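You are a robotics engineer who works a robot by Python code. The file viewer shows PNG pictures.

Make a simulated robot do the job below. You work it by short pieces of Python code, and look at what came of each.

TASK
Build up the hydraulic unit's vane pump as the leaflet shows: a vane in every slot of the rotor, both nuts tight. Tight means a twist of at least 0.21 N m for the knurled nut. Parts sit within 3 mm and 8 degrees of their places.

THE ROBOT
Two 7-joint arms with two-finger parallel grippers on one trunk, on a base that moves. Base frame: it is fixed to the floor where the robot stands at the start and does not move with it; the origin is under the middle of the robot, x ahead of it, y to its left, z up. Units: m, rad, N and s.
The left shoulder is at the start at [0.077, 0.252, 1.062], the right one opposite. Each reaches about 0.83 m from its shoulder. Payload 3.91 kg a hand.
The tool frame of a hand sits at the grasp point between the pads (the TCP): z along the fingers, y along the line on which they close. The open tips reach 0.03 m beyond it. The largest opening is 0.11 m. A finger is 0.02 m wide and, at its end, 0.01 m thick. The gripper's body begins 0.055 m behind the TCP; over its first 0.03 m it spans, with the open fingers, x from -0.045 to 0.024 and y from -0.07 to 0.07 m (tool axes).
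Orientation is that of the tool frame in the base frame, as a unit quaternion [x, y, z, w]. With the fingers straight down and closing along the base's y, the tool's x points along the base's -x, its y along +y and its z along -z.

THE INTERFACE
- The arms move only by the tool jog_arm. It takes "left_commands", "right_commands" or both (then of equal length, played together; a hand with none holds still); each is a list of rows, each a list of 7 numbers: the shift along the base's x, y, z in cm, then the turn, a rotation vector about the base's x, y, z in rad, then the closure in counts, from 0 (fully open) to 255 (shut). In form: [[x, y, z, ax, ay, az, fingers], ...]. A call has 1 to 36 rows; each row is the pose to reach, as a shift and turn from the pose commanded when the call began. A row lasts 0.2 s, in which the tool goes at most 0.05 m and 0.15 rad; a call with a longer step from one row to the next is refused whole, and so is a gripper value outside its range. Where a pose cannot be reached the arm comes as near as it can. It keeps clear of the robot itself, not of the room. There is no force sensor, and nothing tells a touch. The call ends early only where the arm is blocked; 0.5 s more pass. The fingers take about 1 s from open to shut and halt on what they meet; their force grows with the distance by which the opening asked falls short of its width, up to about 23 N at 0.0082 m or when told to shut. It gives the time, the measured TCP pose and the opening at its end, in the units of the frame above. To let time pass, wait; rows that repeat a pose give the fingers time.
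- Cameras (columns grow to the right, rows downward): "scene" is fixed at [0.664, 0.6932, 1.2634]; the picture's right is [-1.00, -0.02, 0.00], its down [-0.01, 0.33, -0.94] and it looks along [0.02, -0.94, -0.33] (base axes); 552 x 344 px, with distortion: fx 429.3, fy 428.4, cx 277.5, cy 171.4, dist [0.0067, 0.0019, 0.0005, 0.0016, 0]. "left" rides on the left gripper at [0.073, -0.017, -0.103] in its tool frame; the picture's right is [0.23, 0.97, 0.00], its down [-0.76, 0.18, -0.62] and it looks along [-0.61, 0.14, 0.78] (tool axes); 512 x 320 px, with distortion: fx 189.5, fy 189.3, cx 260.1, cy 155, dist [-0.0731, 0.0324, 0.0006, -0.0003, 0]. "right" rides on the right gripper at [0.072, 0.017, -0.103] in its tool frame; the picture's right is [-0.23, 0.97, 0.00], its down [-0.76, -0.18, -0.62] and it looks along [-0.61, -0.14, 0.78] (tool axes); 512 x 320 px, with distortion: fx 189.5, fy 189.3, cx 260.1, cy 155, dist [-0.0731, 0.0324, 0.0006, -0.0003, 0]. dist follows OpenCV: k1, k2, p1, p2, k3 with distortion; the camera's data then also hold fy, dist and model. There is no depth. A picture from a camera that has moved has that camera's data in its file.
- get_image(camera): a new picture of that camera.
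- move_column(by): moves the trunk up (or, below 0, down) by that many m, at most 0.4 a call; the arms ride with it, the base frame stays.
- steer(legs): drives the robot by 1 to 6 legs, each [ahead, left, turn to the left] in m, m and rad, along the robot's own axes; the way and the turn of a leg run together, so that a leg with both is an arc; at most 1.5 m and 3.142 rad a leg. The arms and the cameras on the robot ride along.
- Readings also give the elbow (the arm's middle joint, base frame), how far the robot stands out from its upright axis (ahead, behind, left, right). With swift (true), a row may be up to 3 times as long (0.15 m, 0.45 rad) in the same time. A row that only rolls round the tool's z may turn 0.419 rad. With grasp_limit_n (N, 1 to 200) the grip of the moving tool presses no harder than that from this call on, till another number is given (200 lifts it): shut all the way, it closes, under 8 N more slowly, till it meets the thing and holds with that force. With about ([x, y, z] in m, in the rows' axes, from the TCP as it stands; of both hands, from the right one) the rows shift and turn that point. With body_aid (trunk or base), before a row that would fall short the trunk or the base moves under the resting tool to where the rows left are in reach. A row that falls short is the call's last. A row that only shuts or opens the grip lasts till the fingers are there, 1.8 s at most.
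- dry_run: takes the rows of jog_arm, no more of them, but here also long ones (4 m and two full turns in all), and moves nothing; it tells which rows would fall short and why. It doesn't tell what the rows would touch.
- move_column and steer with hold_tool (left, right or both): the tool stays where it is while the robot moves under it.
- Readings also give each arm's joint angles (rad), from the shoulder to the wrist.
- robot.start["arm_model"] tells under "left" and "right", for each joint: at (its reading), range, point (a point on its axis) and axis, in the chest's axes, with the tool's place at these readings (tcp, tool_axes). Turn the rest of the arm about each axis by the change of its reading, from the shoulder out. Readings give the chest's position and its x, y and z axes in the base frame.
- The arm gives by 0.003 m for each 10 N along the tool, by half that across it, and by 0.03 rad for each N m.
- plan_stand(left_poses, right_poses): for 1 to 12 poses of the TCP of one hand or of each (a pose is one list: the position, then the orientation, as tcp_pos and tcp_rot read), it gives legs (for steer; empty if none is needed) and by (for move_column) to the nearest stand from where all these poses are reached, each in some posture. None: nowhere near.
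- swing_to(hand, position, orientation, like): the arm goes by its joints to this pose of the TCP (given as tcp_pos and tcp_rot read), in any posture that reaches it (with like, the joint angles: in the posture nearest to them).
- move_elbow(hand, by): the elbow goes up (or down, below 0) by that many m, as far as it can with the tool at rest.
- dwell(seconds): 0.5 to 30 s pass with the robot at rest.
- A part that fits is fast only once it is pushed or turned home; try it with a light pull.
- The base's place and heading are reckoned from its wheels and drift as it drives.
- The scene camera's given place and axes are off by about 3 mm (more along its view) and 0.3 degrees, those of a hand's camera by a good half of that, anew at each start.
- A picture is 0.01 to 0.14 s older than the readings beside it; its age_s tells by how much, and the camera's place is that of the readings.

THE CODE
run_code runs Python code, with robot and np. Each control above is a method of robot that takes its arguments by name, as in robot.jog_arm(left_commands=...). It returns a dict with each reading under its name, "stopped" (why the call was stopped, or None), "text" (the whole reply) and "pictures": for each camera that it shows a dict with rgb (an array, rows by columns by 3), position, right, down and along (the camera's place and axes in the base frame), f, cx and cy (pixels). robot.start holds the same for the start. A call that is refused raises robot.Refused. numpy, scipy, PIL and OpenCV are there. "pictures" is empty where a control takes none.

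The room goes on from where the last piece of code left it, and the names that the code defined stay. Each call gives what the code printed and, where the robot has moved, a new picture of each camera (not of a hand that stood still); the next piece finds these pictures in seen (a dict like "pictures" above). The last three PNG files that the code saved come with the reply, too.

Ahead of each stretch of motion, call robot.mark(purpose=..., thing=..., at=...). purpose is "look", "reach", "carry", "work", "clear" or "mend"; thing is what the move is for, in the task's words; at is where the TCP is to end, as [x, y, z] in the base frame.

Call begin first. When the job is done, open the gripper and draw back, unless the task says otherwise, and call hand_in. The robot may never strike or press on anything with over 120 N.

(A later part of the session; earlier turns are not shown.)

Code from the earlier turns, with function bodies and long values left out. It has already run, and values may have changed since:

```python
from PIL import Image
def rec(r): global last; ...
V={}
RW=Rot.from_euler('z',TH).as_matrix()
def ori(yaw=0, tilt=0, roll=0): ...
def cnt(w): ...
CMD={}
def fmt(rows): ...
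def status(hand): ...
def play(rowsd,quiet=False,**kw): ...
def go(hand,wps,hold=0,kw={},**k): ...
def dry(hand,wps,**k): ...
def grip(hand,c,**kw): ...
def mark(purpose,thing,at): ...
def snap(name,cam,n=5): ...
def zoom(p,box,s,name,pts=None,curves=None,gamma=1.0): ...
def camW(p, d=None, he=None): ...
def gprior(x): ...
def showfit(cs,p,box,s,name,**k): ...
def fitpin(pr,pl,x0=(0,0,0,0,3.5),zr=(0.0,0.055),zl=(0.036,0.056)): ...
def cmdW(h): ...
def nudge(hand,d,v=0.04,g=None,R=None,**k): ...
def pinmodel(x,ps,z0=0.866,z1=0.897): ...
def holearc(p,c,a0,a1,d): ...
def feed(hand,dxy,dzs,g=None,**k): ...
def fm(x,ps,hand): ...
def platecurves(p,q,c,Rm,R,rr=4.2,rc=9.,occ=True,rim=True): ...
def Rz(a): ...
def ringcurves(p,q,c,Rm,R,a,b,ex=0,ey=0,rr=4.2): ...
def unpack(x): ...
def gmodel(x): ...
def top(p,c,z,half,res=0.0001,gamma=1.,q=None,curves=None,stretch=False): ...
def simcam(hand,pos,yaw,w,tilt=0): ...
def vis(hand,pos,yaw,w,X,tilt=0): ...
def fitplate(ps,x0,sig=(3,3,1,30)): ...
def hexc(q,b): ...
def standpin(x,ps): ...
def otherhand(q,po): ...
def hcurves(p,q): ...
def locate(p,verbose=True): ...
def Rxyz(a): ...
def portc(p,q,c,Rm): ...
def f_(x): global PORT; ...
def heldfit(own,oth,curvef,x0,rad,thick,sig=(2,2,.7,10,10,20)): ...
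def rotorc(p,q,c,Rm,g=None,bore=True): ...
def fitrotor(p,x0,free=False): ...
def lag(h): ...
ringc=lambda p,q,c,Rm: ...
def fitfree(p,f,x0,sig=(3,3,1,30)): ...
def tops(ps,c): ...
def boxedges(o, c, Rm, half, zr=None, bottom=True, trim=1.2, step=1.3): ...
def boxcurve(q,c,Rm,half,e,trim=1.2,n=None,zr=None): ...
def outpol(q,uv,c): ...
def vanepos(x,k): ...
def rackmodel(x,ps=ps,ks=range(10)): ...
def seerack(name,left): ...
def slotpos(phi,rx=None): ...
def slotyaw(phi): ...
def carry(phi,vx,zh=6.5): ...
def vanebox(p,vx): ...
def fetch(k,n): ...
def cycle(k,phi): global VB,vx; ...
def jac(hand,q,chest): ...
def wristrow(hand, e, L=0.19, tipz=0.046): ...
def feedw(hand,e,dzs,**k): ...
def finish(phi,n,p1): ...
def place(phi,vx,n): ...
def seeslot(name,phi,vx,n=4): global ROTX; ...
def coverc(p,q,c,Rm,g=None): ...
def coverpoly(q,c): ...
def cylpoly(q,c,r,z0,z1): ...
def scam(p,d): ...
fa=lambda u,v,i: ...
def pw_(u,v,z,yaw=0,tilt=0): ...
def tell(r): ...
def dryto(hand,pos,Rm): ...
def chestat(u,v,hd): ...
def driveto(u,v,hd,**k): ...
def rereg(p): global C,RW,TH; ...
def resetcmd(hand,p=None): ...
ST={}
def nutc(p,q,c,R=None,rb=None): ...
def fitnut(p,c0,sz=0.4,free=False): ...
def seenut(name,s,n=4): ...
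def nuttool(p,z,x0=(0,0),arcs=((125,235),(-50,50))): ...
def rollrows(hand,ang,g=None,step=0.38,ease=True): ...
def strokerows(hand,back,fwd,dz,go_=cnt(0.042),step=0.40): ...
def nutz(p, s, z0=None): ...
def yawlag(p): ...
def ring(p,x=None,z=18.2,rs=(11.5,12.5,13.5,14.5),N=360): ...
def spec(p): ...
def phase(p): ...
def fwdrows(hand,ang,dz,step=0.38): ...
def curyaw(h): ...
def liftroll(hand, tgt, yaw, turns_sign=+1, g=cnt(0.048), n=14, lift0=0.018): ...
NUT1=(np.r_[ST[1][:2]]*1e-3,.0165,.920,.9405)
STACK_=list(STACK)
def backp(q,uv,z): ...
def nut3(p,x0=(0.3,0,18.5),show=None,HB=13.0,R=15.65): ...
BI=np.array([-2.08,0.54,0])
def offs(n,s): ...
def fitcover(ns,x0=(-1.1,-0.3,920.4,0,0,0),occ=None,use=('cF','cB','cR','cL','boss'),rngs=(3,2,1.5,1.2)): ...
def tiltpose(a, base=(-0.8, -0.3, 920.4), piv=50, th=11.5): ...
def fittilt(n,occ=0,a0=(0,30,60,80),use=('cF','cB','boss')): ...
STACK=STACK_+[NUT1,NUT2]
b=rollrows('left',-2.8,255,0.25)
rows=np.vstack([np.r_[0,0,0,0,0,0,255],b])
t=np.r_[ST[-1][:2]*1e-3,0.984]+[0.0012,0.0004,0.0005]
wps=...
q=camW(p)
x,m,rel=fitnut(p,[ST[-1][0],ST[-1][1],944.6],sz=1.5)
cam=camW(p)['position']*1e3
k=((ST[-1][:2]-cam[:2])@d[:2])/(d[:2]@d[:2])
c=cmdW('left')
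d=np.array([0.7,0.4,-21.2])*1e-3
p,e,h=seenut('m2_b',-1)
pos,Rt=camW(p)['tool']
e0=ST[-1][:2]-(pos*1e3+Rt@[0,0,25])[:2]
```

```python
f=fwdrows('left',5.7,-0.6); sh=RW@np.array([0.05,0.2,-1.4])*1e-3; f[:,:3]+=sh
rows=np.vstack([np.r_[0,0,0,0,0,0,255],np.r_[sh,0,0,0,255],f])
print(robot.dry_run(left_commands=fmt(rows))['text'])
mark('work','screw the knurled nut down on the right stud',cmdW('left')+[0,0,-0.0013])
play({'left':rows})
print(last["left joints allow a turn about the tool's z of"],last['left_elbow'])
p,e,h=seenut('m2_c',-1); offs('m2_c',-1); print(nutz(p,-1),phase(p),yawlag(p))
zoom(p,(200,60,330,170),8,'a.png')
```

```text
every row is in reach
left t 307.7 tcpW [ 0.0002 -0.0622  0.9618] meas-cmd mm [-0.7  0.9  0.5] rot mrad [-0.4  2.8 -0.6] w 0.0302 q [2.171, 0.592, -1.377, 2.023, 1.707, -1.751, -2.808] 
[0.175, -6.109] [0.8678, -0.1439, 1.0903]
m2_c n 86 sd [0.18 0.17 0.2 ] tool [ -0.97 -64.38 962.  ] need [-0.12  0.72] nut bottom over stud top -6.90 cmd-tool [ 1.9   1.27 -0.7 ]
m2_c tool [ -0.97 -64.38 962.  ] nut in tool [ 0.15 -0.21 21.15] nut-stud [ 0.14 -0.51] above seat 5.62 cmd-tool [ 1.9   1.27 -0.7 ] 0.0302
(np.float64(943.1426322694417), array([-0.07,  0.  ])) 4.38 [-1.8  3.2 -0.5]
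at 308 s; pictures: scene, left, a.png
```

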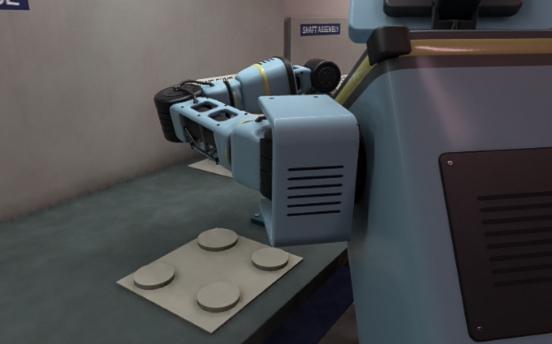

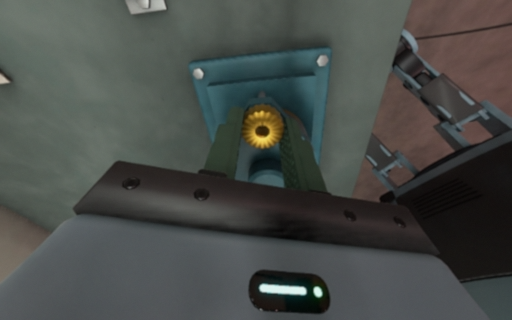

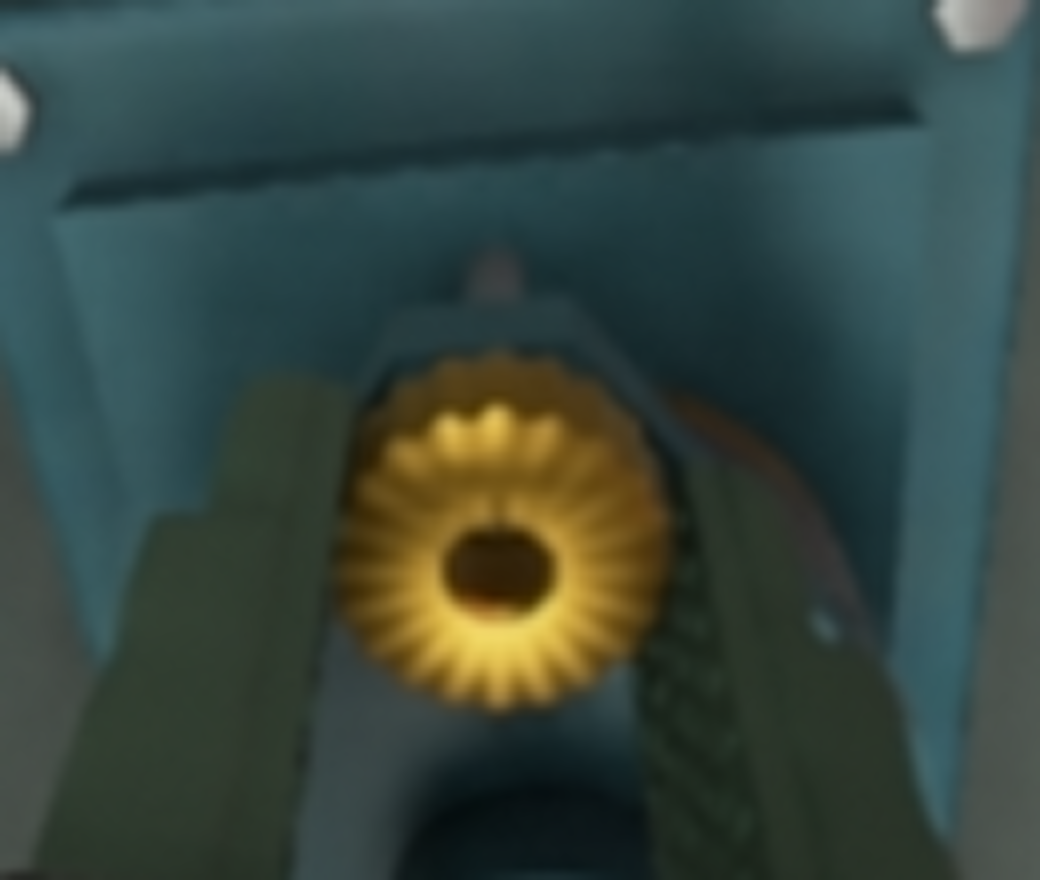

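```python
rows=strokerows('left',5.7,5.7,-0.8)
mark('work','screw the knurled nut down on the right stud',cmdW('left')+[0,0,-0.0008])
play({'left':rows})
p,e,h=seenut('m2_d',-1); offs('m2_d',-1); print(nutz(p,-1),phase(p),yawlag(p))
im=np.hstack([zoom(V[n],(215,75,310,165),6,None) for n in ['m2_c','m2_d']]); Image.fromarray(im).save('a.png')
```

```text
left t 316.0 tcpW [-0.0007 -0.0628  0.9586] meas-cmd mm [-1.6  0.3 -1.9] rot mrad [ 2.4  3.2 -6.9] w 0.03 q [2.166, 0.592, -1.374, 2.023, 1.707, -1.754, -2.813] 
m2_d n 83 sd [0.15 0.13 0.16] tool [ -1.02 -64.21 959.22] need [-0.02  0.41] nut bottom over stud top -9.68 cmd-tool [1.95 1.11 1.28]
m2_d tool [ -1.02 -64.21 959.22] nut in tool [ 0.14 -0.15 19.79] nut-stud [ 0.01 -0.25] above seat 4.21 cmd-tool [1.95 1.11 1.28] 0.03
(np.float64(942.2229234810685), array([ 0.01, -0.  ])) 7.08 [ 2.   4.5 -5.7]
at 316 s; pictures: scene, a.png
```

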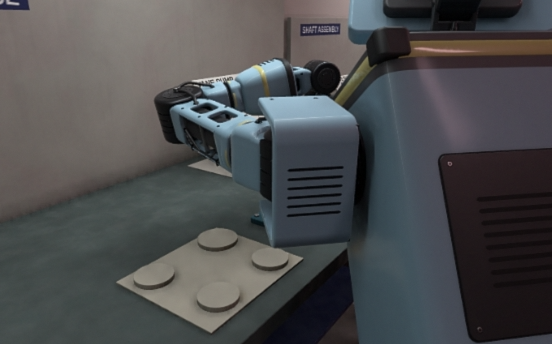

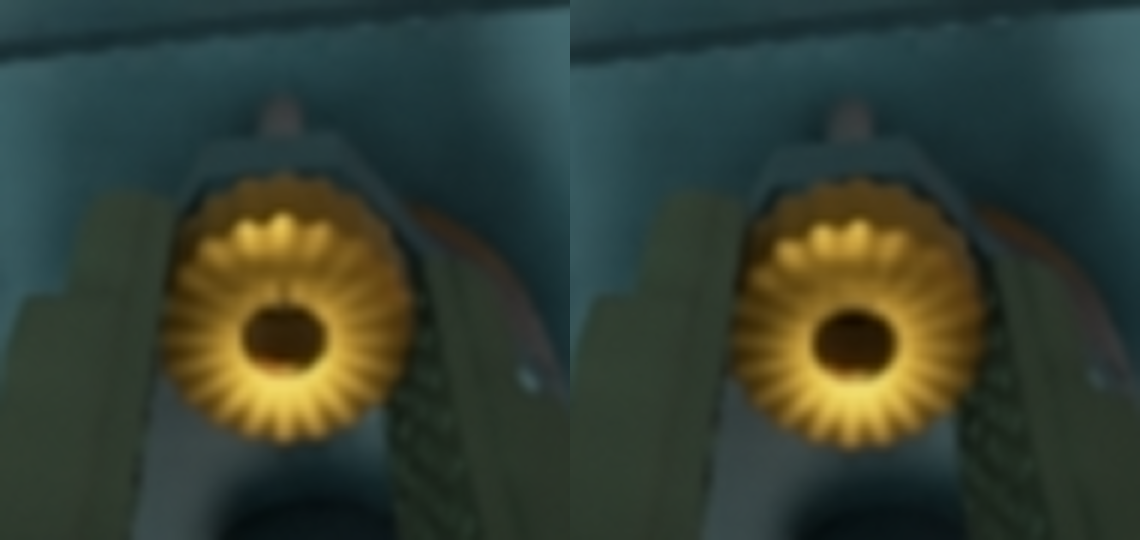

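```python
mark('work','screw the knurled nut down on the right stud',cmdW('left')+[0,0,-0.0024])
for nm in ('m2_e','m2_f'):
    play({'left':strokerows('left',5.7,5.7,-1.2)})
    p,e,h=seenut(nm,-1); offs(nm,-1); print(nutz(p,-1),phase(p),yawlag(p))
    if last['stopped'] or last['left_gripper_width']>0.0306: break
im=np.hstack([zoom(V[n],(215,75,310,165),6,None) for n in ['m2_d',nm]]); Image.fromarray(im).save('a.png')
```

```text
left t 324.0 tcpW [-0.0012 -0.0639  0.9585] meas-cmd mm [-2.1 -0.8 -0.8] rot mrad [2.4 3.2 0. ] w 0.03 q [2.178, 0.593, -1.393, 2.025, 1.709, -1.74, -2.806] 
m2_e n 84 sd [0.16 0.15 0.18] tool [ -1.04 -64.5  958.55] need [-0.06  0.69] nut bottom over stud top -10.35 cmd-tool [1.96 1.39 0.75]
m2_e tool [ -1.04 -64.5  958.55] nut in tool [-0.08 -0.12 20.28] nut-stud [ 0.06 -0.32] above seat 3.05 cmd-tool [1.96 1.39 0.75] 0.03
(np.float64(940.9075891742102), array([ 0.09, -0.01])) 7.55 [2.1 3.1 0.4]
left t 332.1 tcpW [-0.0006 -0.0644  0.9576] meas-cmd mm [-1.5 -1.3 -0.5] rot mrad [ 5.6  0.8 -4.4] w 0.03 q [2.189, 0.592, -1.395, 2.023, 1.716, -1.742, -2.808] 
m2_f n 84 sd [0.13 0.11 0.14] tool [ -1.18 -64.66 957.66] need [-0.01  0.72] nut bottom over stud top -11.24 cmd-tool [2.1  1.55 0.44]
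m2_f tool [ -1.18 -64.66 957.66] nut in tool [-0.16 -0.14 20.65] nut-stud [ 0.02 -0.33] above seat 1.79 cmd-tool [2.1  1.55 0.44] 0.03
(np.float64(939.5884600617723), array([-0.06,  0.  ])) 7.8 [ 5.3  0.8 -2.8]
at 332 s; pictures: scene, a.png
```

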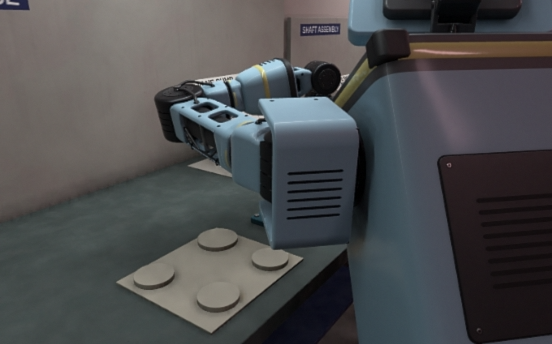

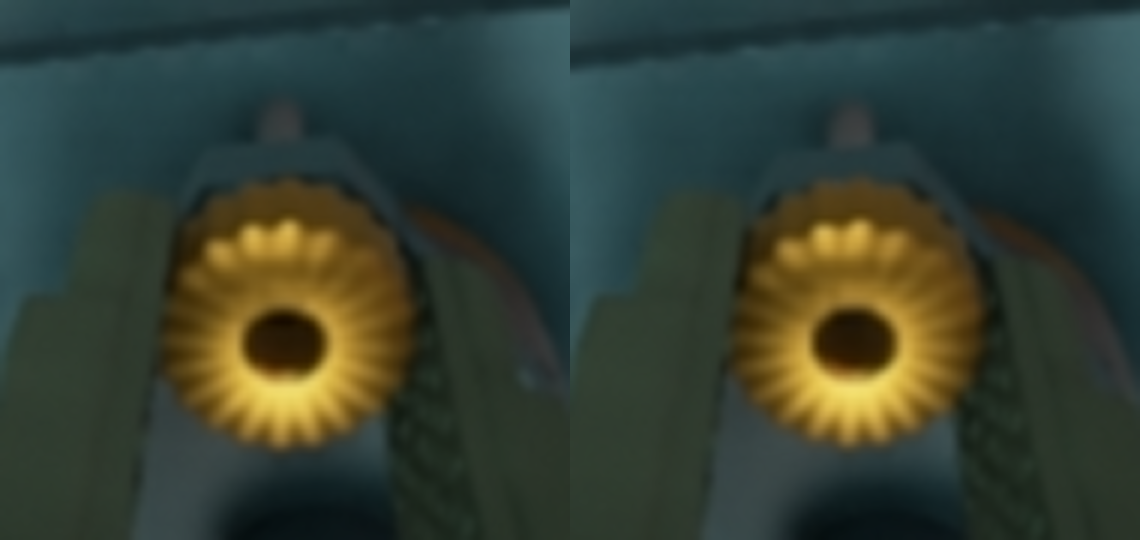

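```python
mark('work','tighten the knurled nut on the right stud',cmdW('left')+[0,0,-0.001])
play({'left':strokerows('left',5.7,5.7,-0.9)})
nm='m2_g'; p,e,h=seenut(nm,-1); offs(nm,-1); print(nutz(p,-1),phase(p),yawlag(p))
im=np.hstack([zoom(V[n],(205,65,320,185),6,None) for n in ['m2_f',nm]]); Image.fromarray(im).save('a.png')
```

```text
left t 340.1 tcpW [-0.0002 -0.0625  0.9567] meas-cmd mm [-1.2  0.6 -0.5] rot mrad [ 1.6 -1.2  8.2] w 0.0301 q [2.175, 0.592, -1.393, 2.026, 1.703, -1.738, -2.794] 
m2_g n 83 sd [0.15 0.13 0.16] tool [ -1.27 -64.84 956.68] need [0.09 1.12] nut bottom over stud top -12.22 cmd-tool [2.19 1.73 0.52]
m2_g tool [ -1.27 -64.84 956.68] nut in tool [-0.7  -0.21 20.32] nut-stud [ 0.15 -0.14] above seat 1.13 cmd-tool [2.19 1.73 0.52] 0.0301
(np.float64(939.2918171879135), array([ 0.12, -0.01])) 4.03 [-0.4  1.1 10.9]
at 340 s; pictures: scene, a.png
```

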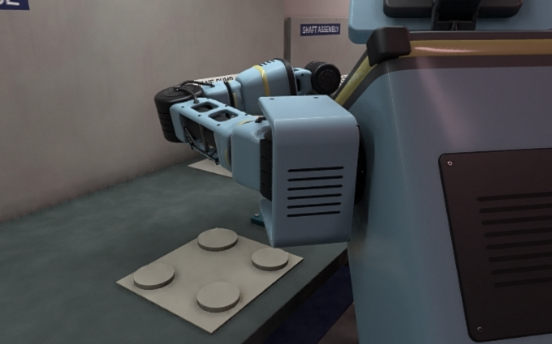

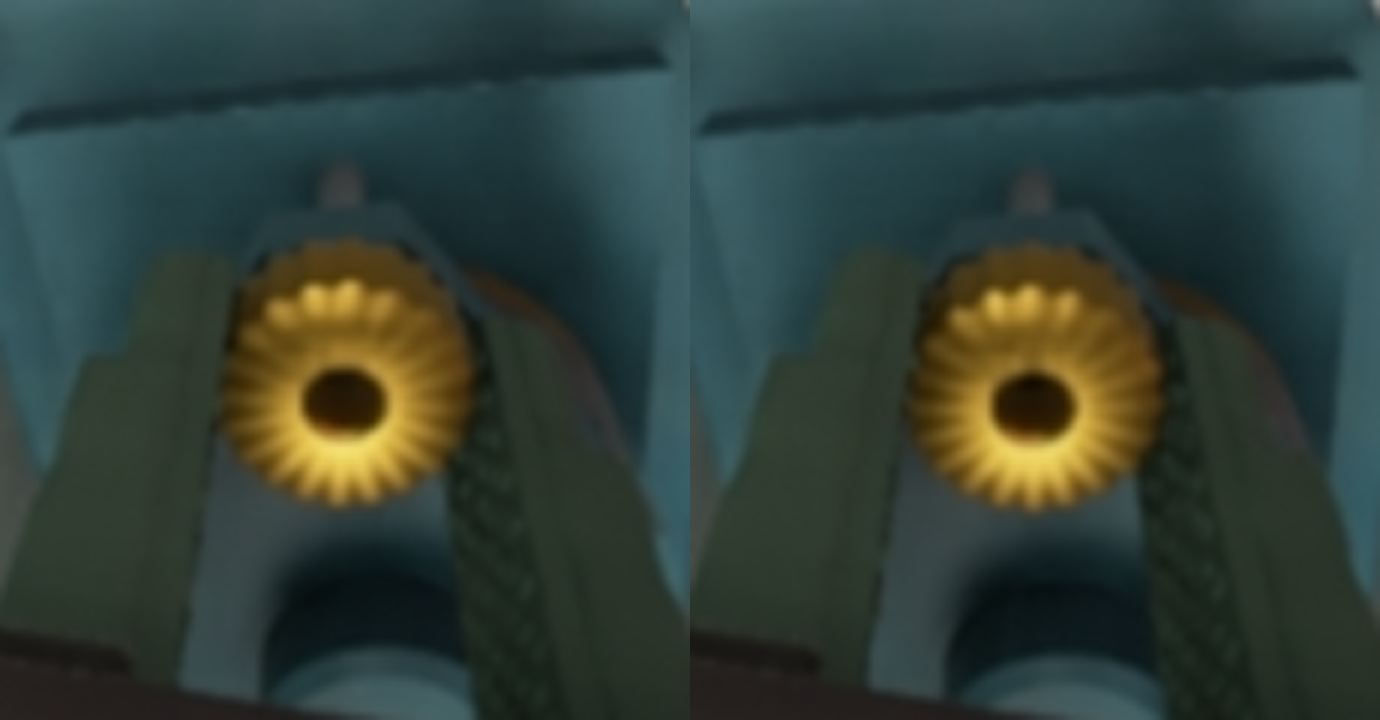

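```python
print(last["left joints allow a turn about the tool's z of"])
z=CMD['left'][1][:,2]
play({'left':np.array([np.r_[0,0,0,a*z,255] for a in (0.06,0.12)])})
nm='m2_h'; p,e,h=seenut(nm,-1); offs(nm,-1); print(nutz(p,-1),phase(p),yawlag(p))
for n in ('m2_d','m2_f','m2_g','m2_h'): fittilt(n,0,a0=(0,-20))
```

```text
[0.175, -6.109]
left t 340.8 tcpW [-0.0002 -0.0625  0.9567] meas-cmd mm [-1.2  0.6 -0.5] rot mrad [ 2.8  0.2 13.1] w 0.0315 q [2.168, 0.592, -1.384, 2.026, 1.7, -1.744, -2.911] 
m2_h n 79 sd [0.15 0.14 0.18] tool [ -1.32 -64.87 956.83] need [0.19 1.15] nut bottom over stud top -12.07 cmd-tool [2.24 1.76 0.37]
m2_h tool [ -1.32 -64.87 956.83] nut in tool [-0.76 -0.17 20.37] nut-stud [ 0.15 -0.14] above seat 1.24 cmd-tool [2.24 1.76 0.37] 0.0315
(np.float64(939.3954596263992), array([ 0.1 , -0.02])) -2.33 [ 0.3  1.1 14.4]
m2_d [([7.3, -0.8, -0.3], 7), ([8392026.5, -0.8, -0.3], 6)]
m2_f [([7.2, -0.8, -0.3], 7), ([129614.4, -0.8, -0.3], 7)]
m2_g [([6.8, -0.8, -0.3], 6), ([6.8, -0.8, -0.3], 6)]
m2_h [([7.5, -0.8, -0.3], 6), ([566837570.0, -0.8, -0.3], 6)]
at 341 s; pictures: scene, left
```

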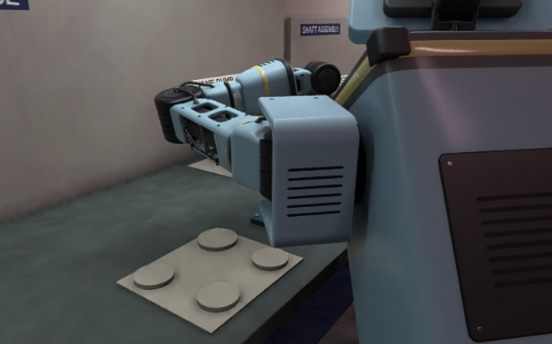

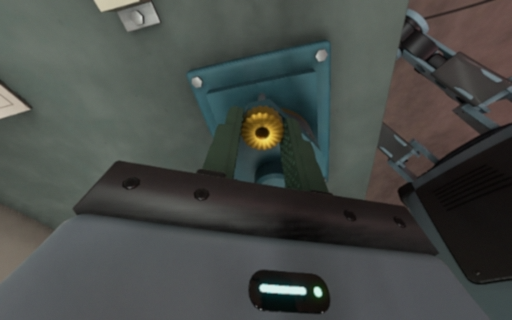

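```python
NUTON=[1,-1]; NUT2=(np.r_[ST[-1][:2]]*1e-3,.0165,.920,.9405); STACK=STACK_+[NUT1,NUT2]
c=cmdW('left'); y0=curyaw('left'); print(y0)
t=np.array([-0.0003,0.0642,0.9582])
wps=[(c+[0,0,0.022],ori(y0+14),None,0.08),((c[0],c[1]+0.02,0.986),ori(y0+28),None,0.12),((t[0],t[1]-0.012,0.986),ori(150),None,0.16),((t[0],t[1],0.979),ori(162),None,0.08),((t[0],t[1],0.975),ori(165),None,0.06),(t,ori(174.3),None,0.05)]
dry('left',wps,acc=0.3,w=0.7)
mark('reach','first knurled nut on the left stud',t)
grip('left',cnt(0.046),quiet=True)
go('left',wps,acc=0.3,w=0.7)
print(last["left joints allow a turn about the tool's z of"],last['left_elbow'])
p,e,h=seenut('m3_a',1); print(nutz(p,1),phase(p))
pos,Rt=camW(p)['tool']; e0=ST[1][:2]-(pos*1e3+Rt@[0,0,25])[:2]; print('axis error',e0)
fittilt('m3_a',0,a0=(0,-15))
zoom(p,(130,0,450,200),3,'a.png',gamma=0.8)
```

```text
64.53856323386088
16 rows: every row is in reach
left t 344.8 tcpW [-0.0025  0.0644  0.9574] meas-cmd mm [-2.2  0.2 -0.8] rot mrad [-1.5  5.8 -1.8] w 0.0457 q [2.29, 0.967, -1.45, 2.424, 1.831, -1.662, -0.983] 
[2.094, -4.014] [0.9467, -0.0444, 1.11]
Traceback (most recent call last):
  File "code83", line 13, in seenut
    p['occ']=[cylpoly(q,*s_) for s_ in STACK]+[cylpoly(q,c*1e-3,.0165,c[2]*1e-3-.02,c[2]*1e-3)]; locate(p,False)
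                                                                                                 ~~~~~~^^^^^^^^^
  File "code35", line 28, in locate
    p['d']=edgefit(m,np.zeros(6),lambda d:d/DS,rngs=(2,1.3,1.0),verbose=verbose)
           ~~~~~~~^^^^^^^^^^^^^^^^^^^^^^^^^^^^^^^^^^^^^^^^^^^^^^^^^^^^^^^^^^^^^^
  File "code13", line 38, in edgefit
    r=least_squares(res,x,loss=loss,f_scale=max(fs,rng/4),x_scale='jac'); x=r.x
  File "code13", line 33, in res
    r=[w*((uv-e)*n).sum(1)[ok] for (p,uv,o),(e,n,ok,w) in zip(model(x),ob)]
           ~~^~
ValueError: operands could not be broadcast together with shapes (24,2) (30,2)
at 345 s; pictures: scene, left
```

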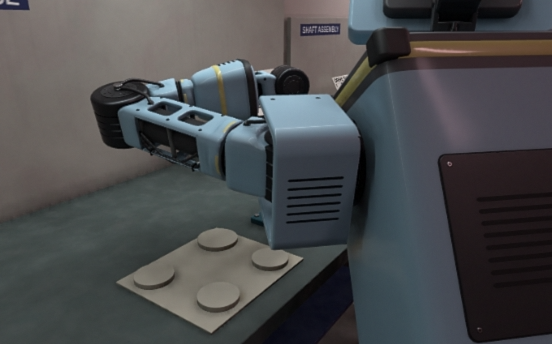

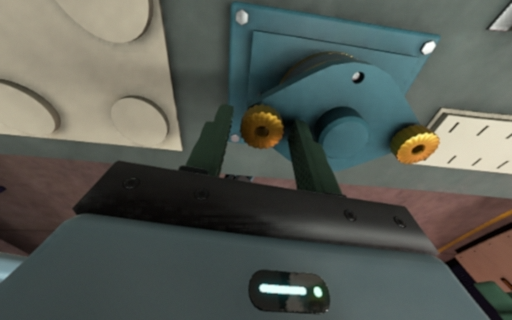

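```python
p=V['m3_a']
print(nuttool(p,18.8),nut3(p)-BI,phase(p))
zoom(p,(200,30,460,190),4,'a.png',gamma=0.8)
```

```text
[-0.551   0.0332] [-0.4037 -0.3942 21.5197] 6.34
at 345 s; pictures: a.png
```

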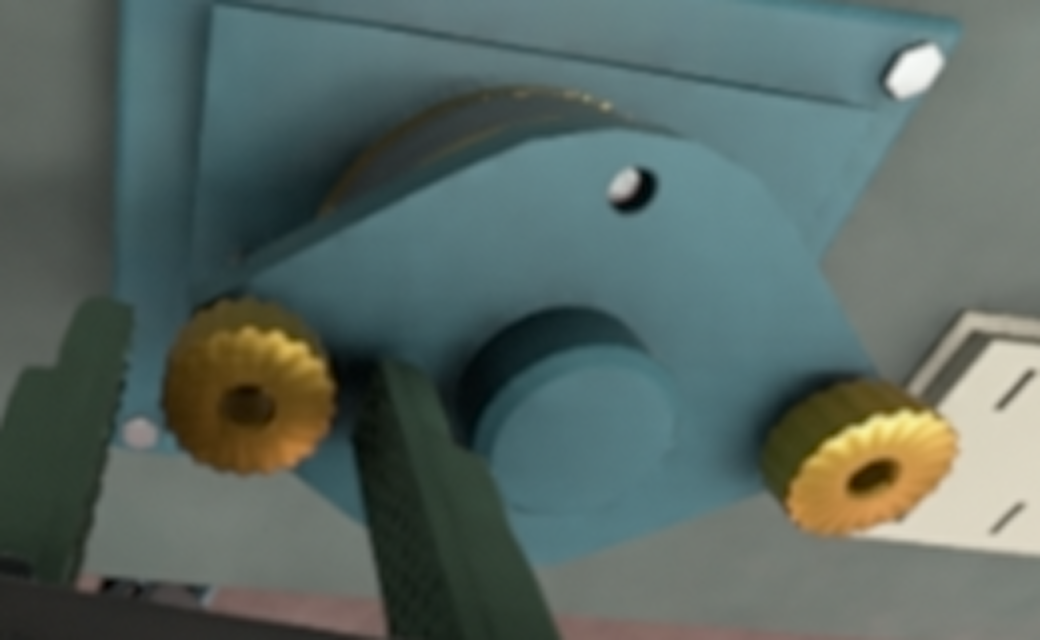

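```python
mark('work','tighten the knurled nut on the left stud',cmdW('left'))
rows=np.vstack([np.r_[0,0,0,0,0,0,255],fwdrows('left',1.75,-0.1,step=0.2)])
play({'left':rows})
print(last["left joints allow a turn about the tool's z of"])
nm='m3_b'; p,e,h=seenut(nm,1); offs(nm,1); print(nutz(p,1),phase(p),yawlag(p)); fittilt(nm,0,a0=(0,20))
im=np.hstack([zoom(V[n],(150,0,350,170),3,None) for n in ['n1_h',nm]]); Image.fromarray(im).save('a.png')
```

```text
left t 347.8 tcpW [-0.0025  0.0639  0.9578] meas-cmd mm [-2.2 -0.3 -0.3] rot mrad [-0.7 -4.4  6.8] w 0.0305 q [2.217, 0.951, -1.354, 2.424, 1.822, -1.723, -2.702] 
[0.349, -5.76]
m3_b n 58 sd [0.19 0.2  0.26] tool [ -2.05  61.92 957.24] need [0.42 2.24] nut bottom over stud top -11.66 cmd-tool [1.75 2.28 0.86]
m3_b tool [ -2.05  61.92 957.24] nut in tool [-2.3  -0.04 21.96] nut-stud [-0.05  0.34] above seat 0.06 cmd-tool [1.75 2.28 0.86] 0.0305
(np.float64(938.7338843639849), array([-0.2 ,  0.01])) 0.35 [-0.6 -4.   9.9]
m3_b [([10.9, -1.0, -0.4], 50), ([10.9, -1.0, -0.4], 50)]
at 348 s; pictures: scene, left, a.png
```

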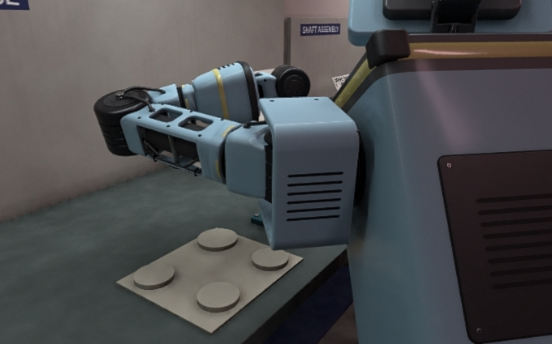

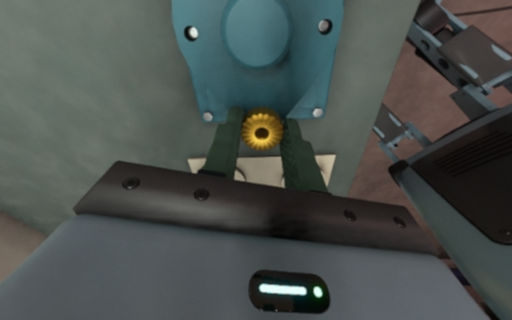

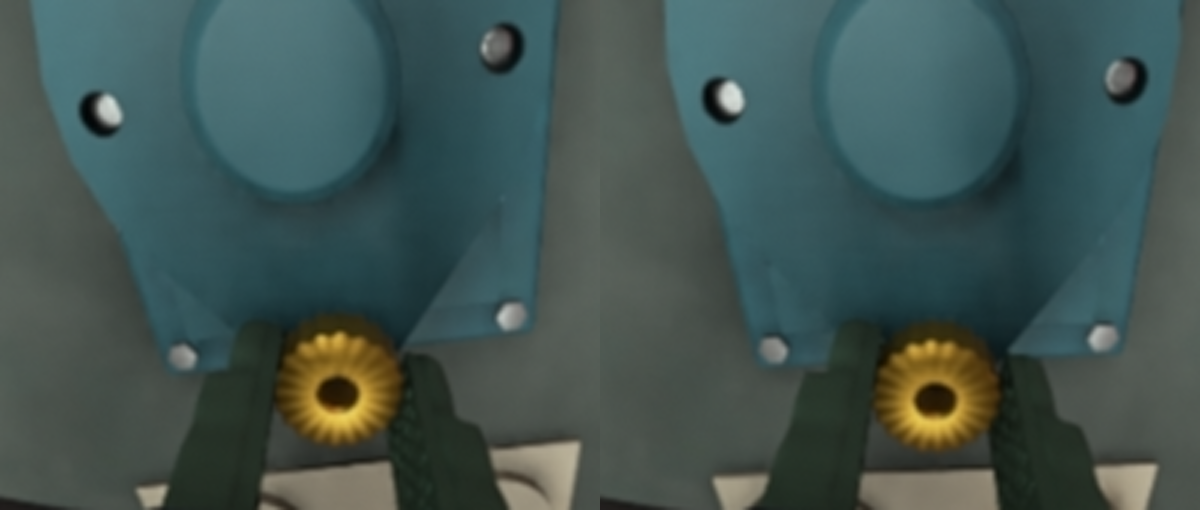

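```python
c=cmdW('left')
wps=[(c+[0,0,0.028],None,cnt(0.055),0.08),((0.003,0.035,1.003),None,cnt(0.075),0.12),((0.005,-0.02,1.02),None,cnt(0.09),0.12)]
dry('left',wps,acc=0.3)
mark('clear','let go of the knurled nut and draw back from the pump',(0.005,-0.02,1.02))
grip('left',cnt(0.05),quiet=True)
go('left',wps,acc=0.3)
p=snap('fin1','left',6); q=camW(p); p['occ']=[cylpoly(q,*s_) for s_ in STACK]; locate(p)
q=camW(p)
for s in (1,-1):
    x,m,rel=fitnut(p,[ST[s][0],ST[s][1],939],sz=1.0); cam=q['position']*1e3; d=x[:3]-cam; k=((ST[s][:2]-cam[:2])@d[:2])/(d[:2]@d[:2]); print(s,'on axis',(cam+k*d).round(2))
x,m=fittilt('fin1',1,a0=(0,20))
zoom(p,(150,0,390,170),5,'a.png',gamma=0.8,curves=[c for _,c,_ in m(x)])
zoom(p,(150,0,390,170),5,'b.png',gamma=0.8)
```

```text
7 rows: every row is in reach
left t 350.5 tcpW [ 0.0046 -0.0205  1.0184] meas-cmd mm [-0.4 -0.5 -1.6] rot mrad [ 4.4 -0.7  0.5] w 0.09 q [2.316, 0.691, -1.325, 2.091, 1.89, -1.812, -2.752] 
n 152 of 258 med err px 0.113 rms 0.216
fin1 d [-1.18 -1.14  0.52 -0.18  1.89 -0.54] tool [   3.65  -21.79 1019.64] cmd-tool [1.35 1.79 0.36] sd [0.14 0.12 0.1 ]
n 65 of 100 med err px 0.438 rms 0.607
[ -1.14  63.65 937.29  15.61   5.22] rel [ -4.79  85.44 -82.34] in tool [-80.61  27.95  82.61]
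1 on axis [ -1.14  63.78 937.14]
n 100 of 100 med err px 0.161 rms 0.252
[ -0.87 -64.41 939.24  15.67   5.09] rel [ -4.51 -42.61 -80.39] in tool [42.41 -7.58 80.27]
-1 on axis [ -0.89 -64.1  937.38]
fin1 [([0.4, -0.7, -0.5], 58), ([0.2, -0.7, -0.5], 59)]
at 350 s; pictures: scene, left, a.png, b.png
```

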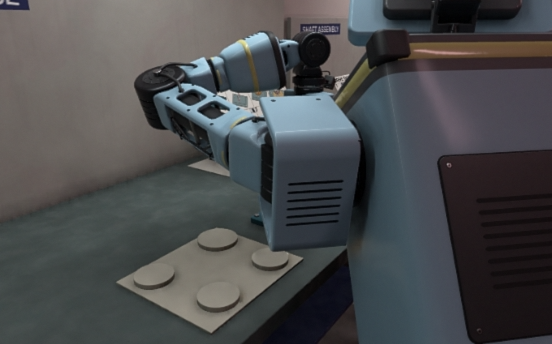

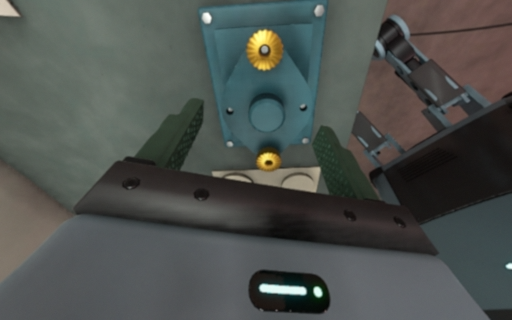

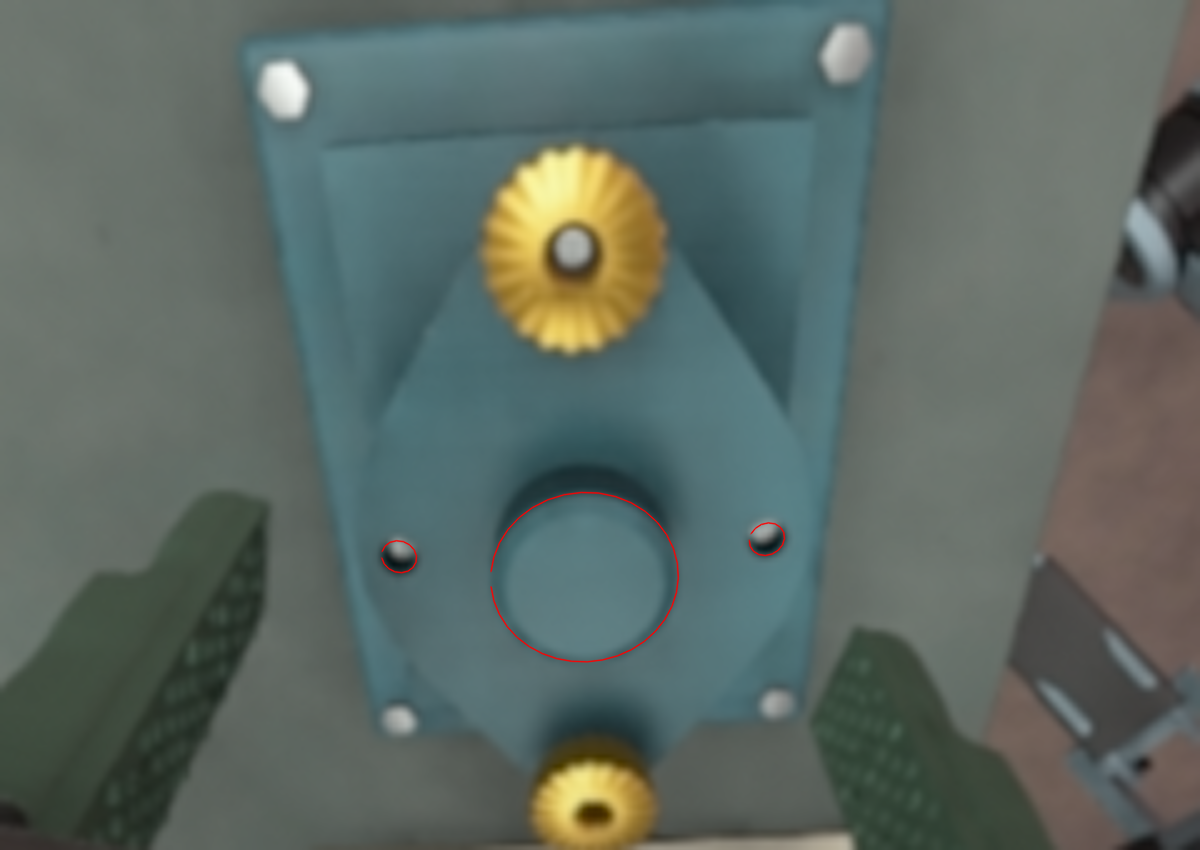

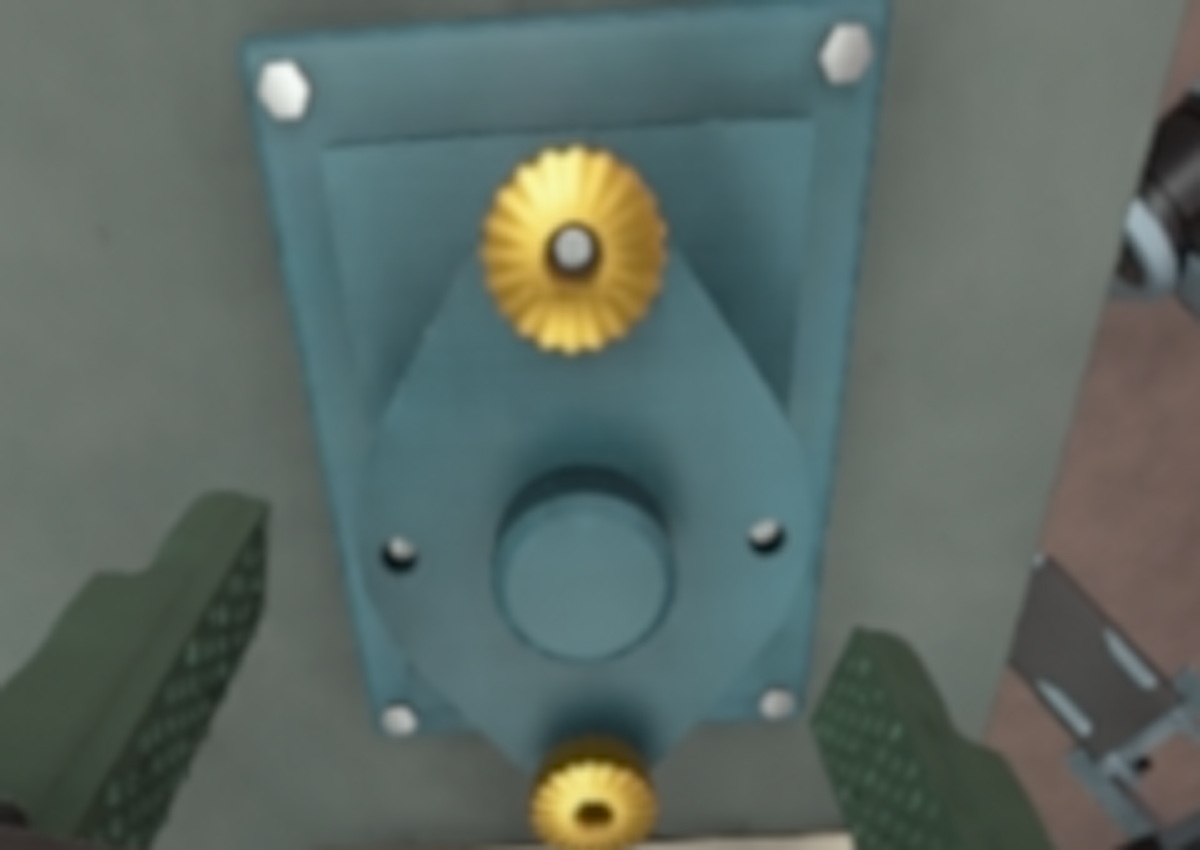

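```python
wps=[((0.02,-0.02,1.10),None,None,0.14)]
dry('left',wps,acc=0.4)
mark('clear','draw back from the finished pump',(0.02,-0.02,1.10))
go('left',wps,acc=0.4)
p=snap('fin2','left',4); zoom(p,(0,0,512,200),3,'a.png',gamma=0.8)
status('right')
```

```text
5 rows: every row is in reach
left t 351.8 tcpW [ 0.0189 -0.0208  1.1001] meas-cmd mm [-1.1 -0.8  0.1] rot mrad [2.8 0.5 0.5] w 0.09 q [2.499, 0.67, -1.325, 1.922, 2.035, -1.899, -2.843] 
right t 351.8 tcpW [-0.2011 -0.2998  0.9993] meas-cmd mm [-0.2  0.1  0.1] rot mrad [ 1.9  2.1 -0. ] w 0.0541 q [2.316, 0.775, -1.435, 1.965, -1.337, 1.766, -2.224]
at 352 s; pictures: scene, left, a.png
```

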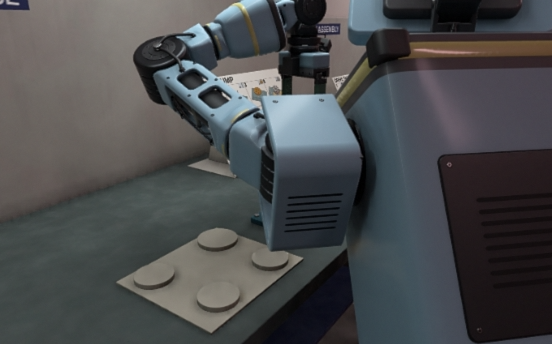

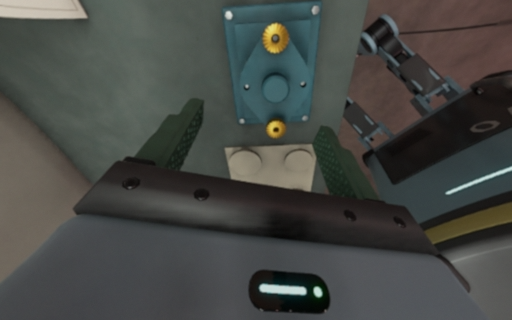

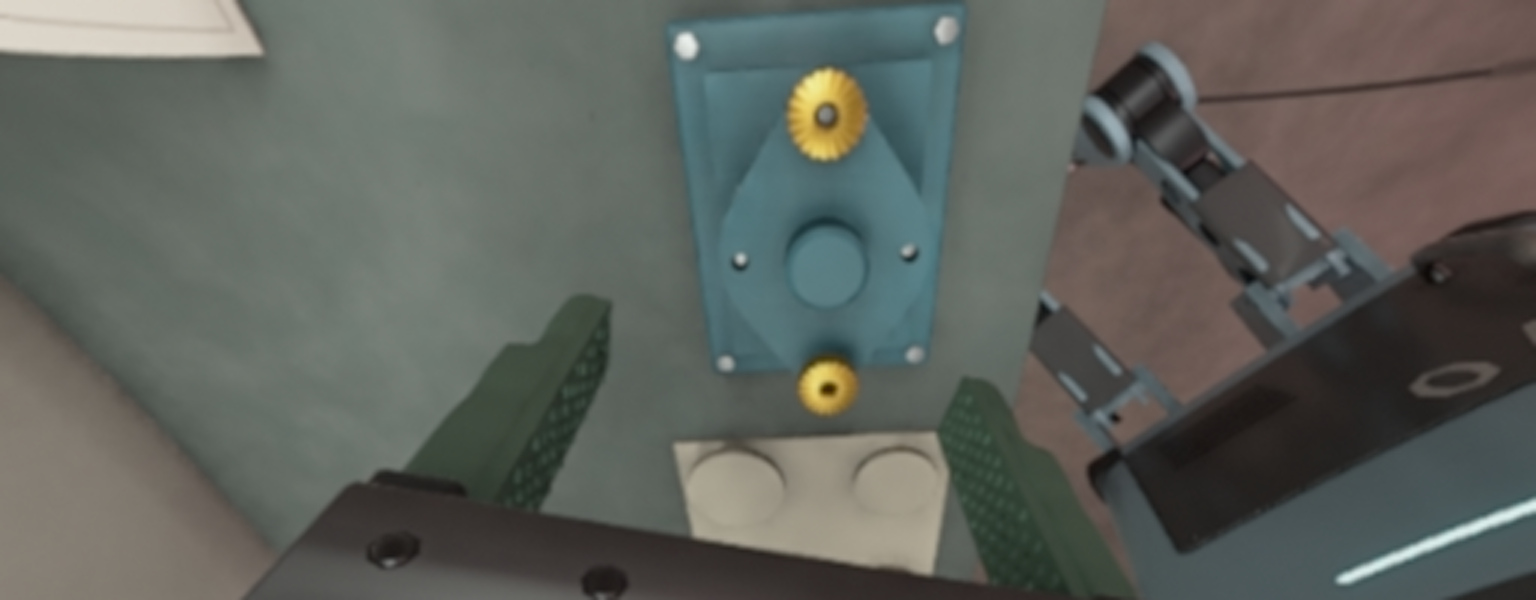

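Request:
hand_in()

```text
Handed in.
```

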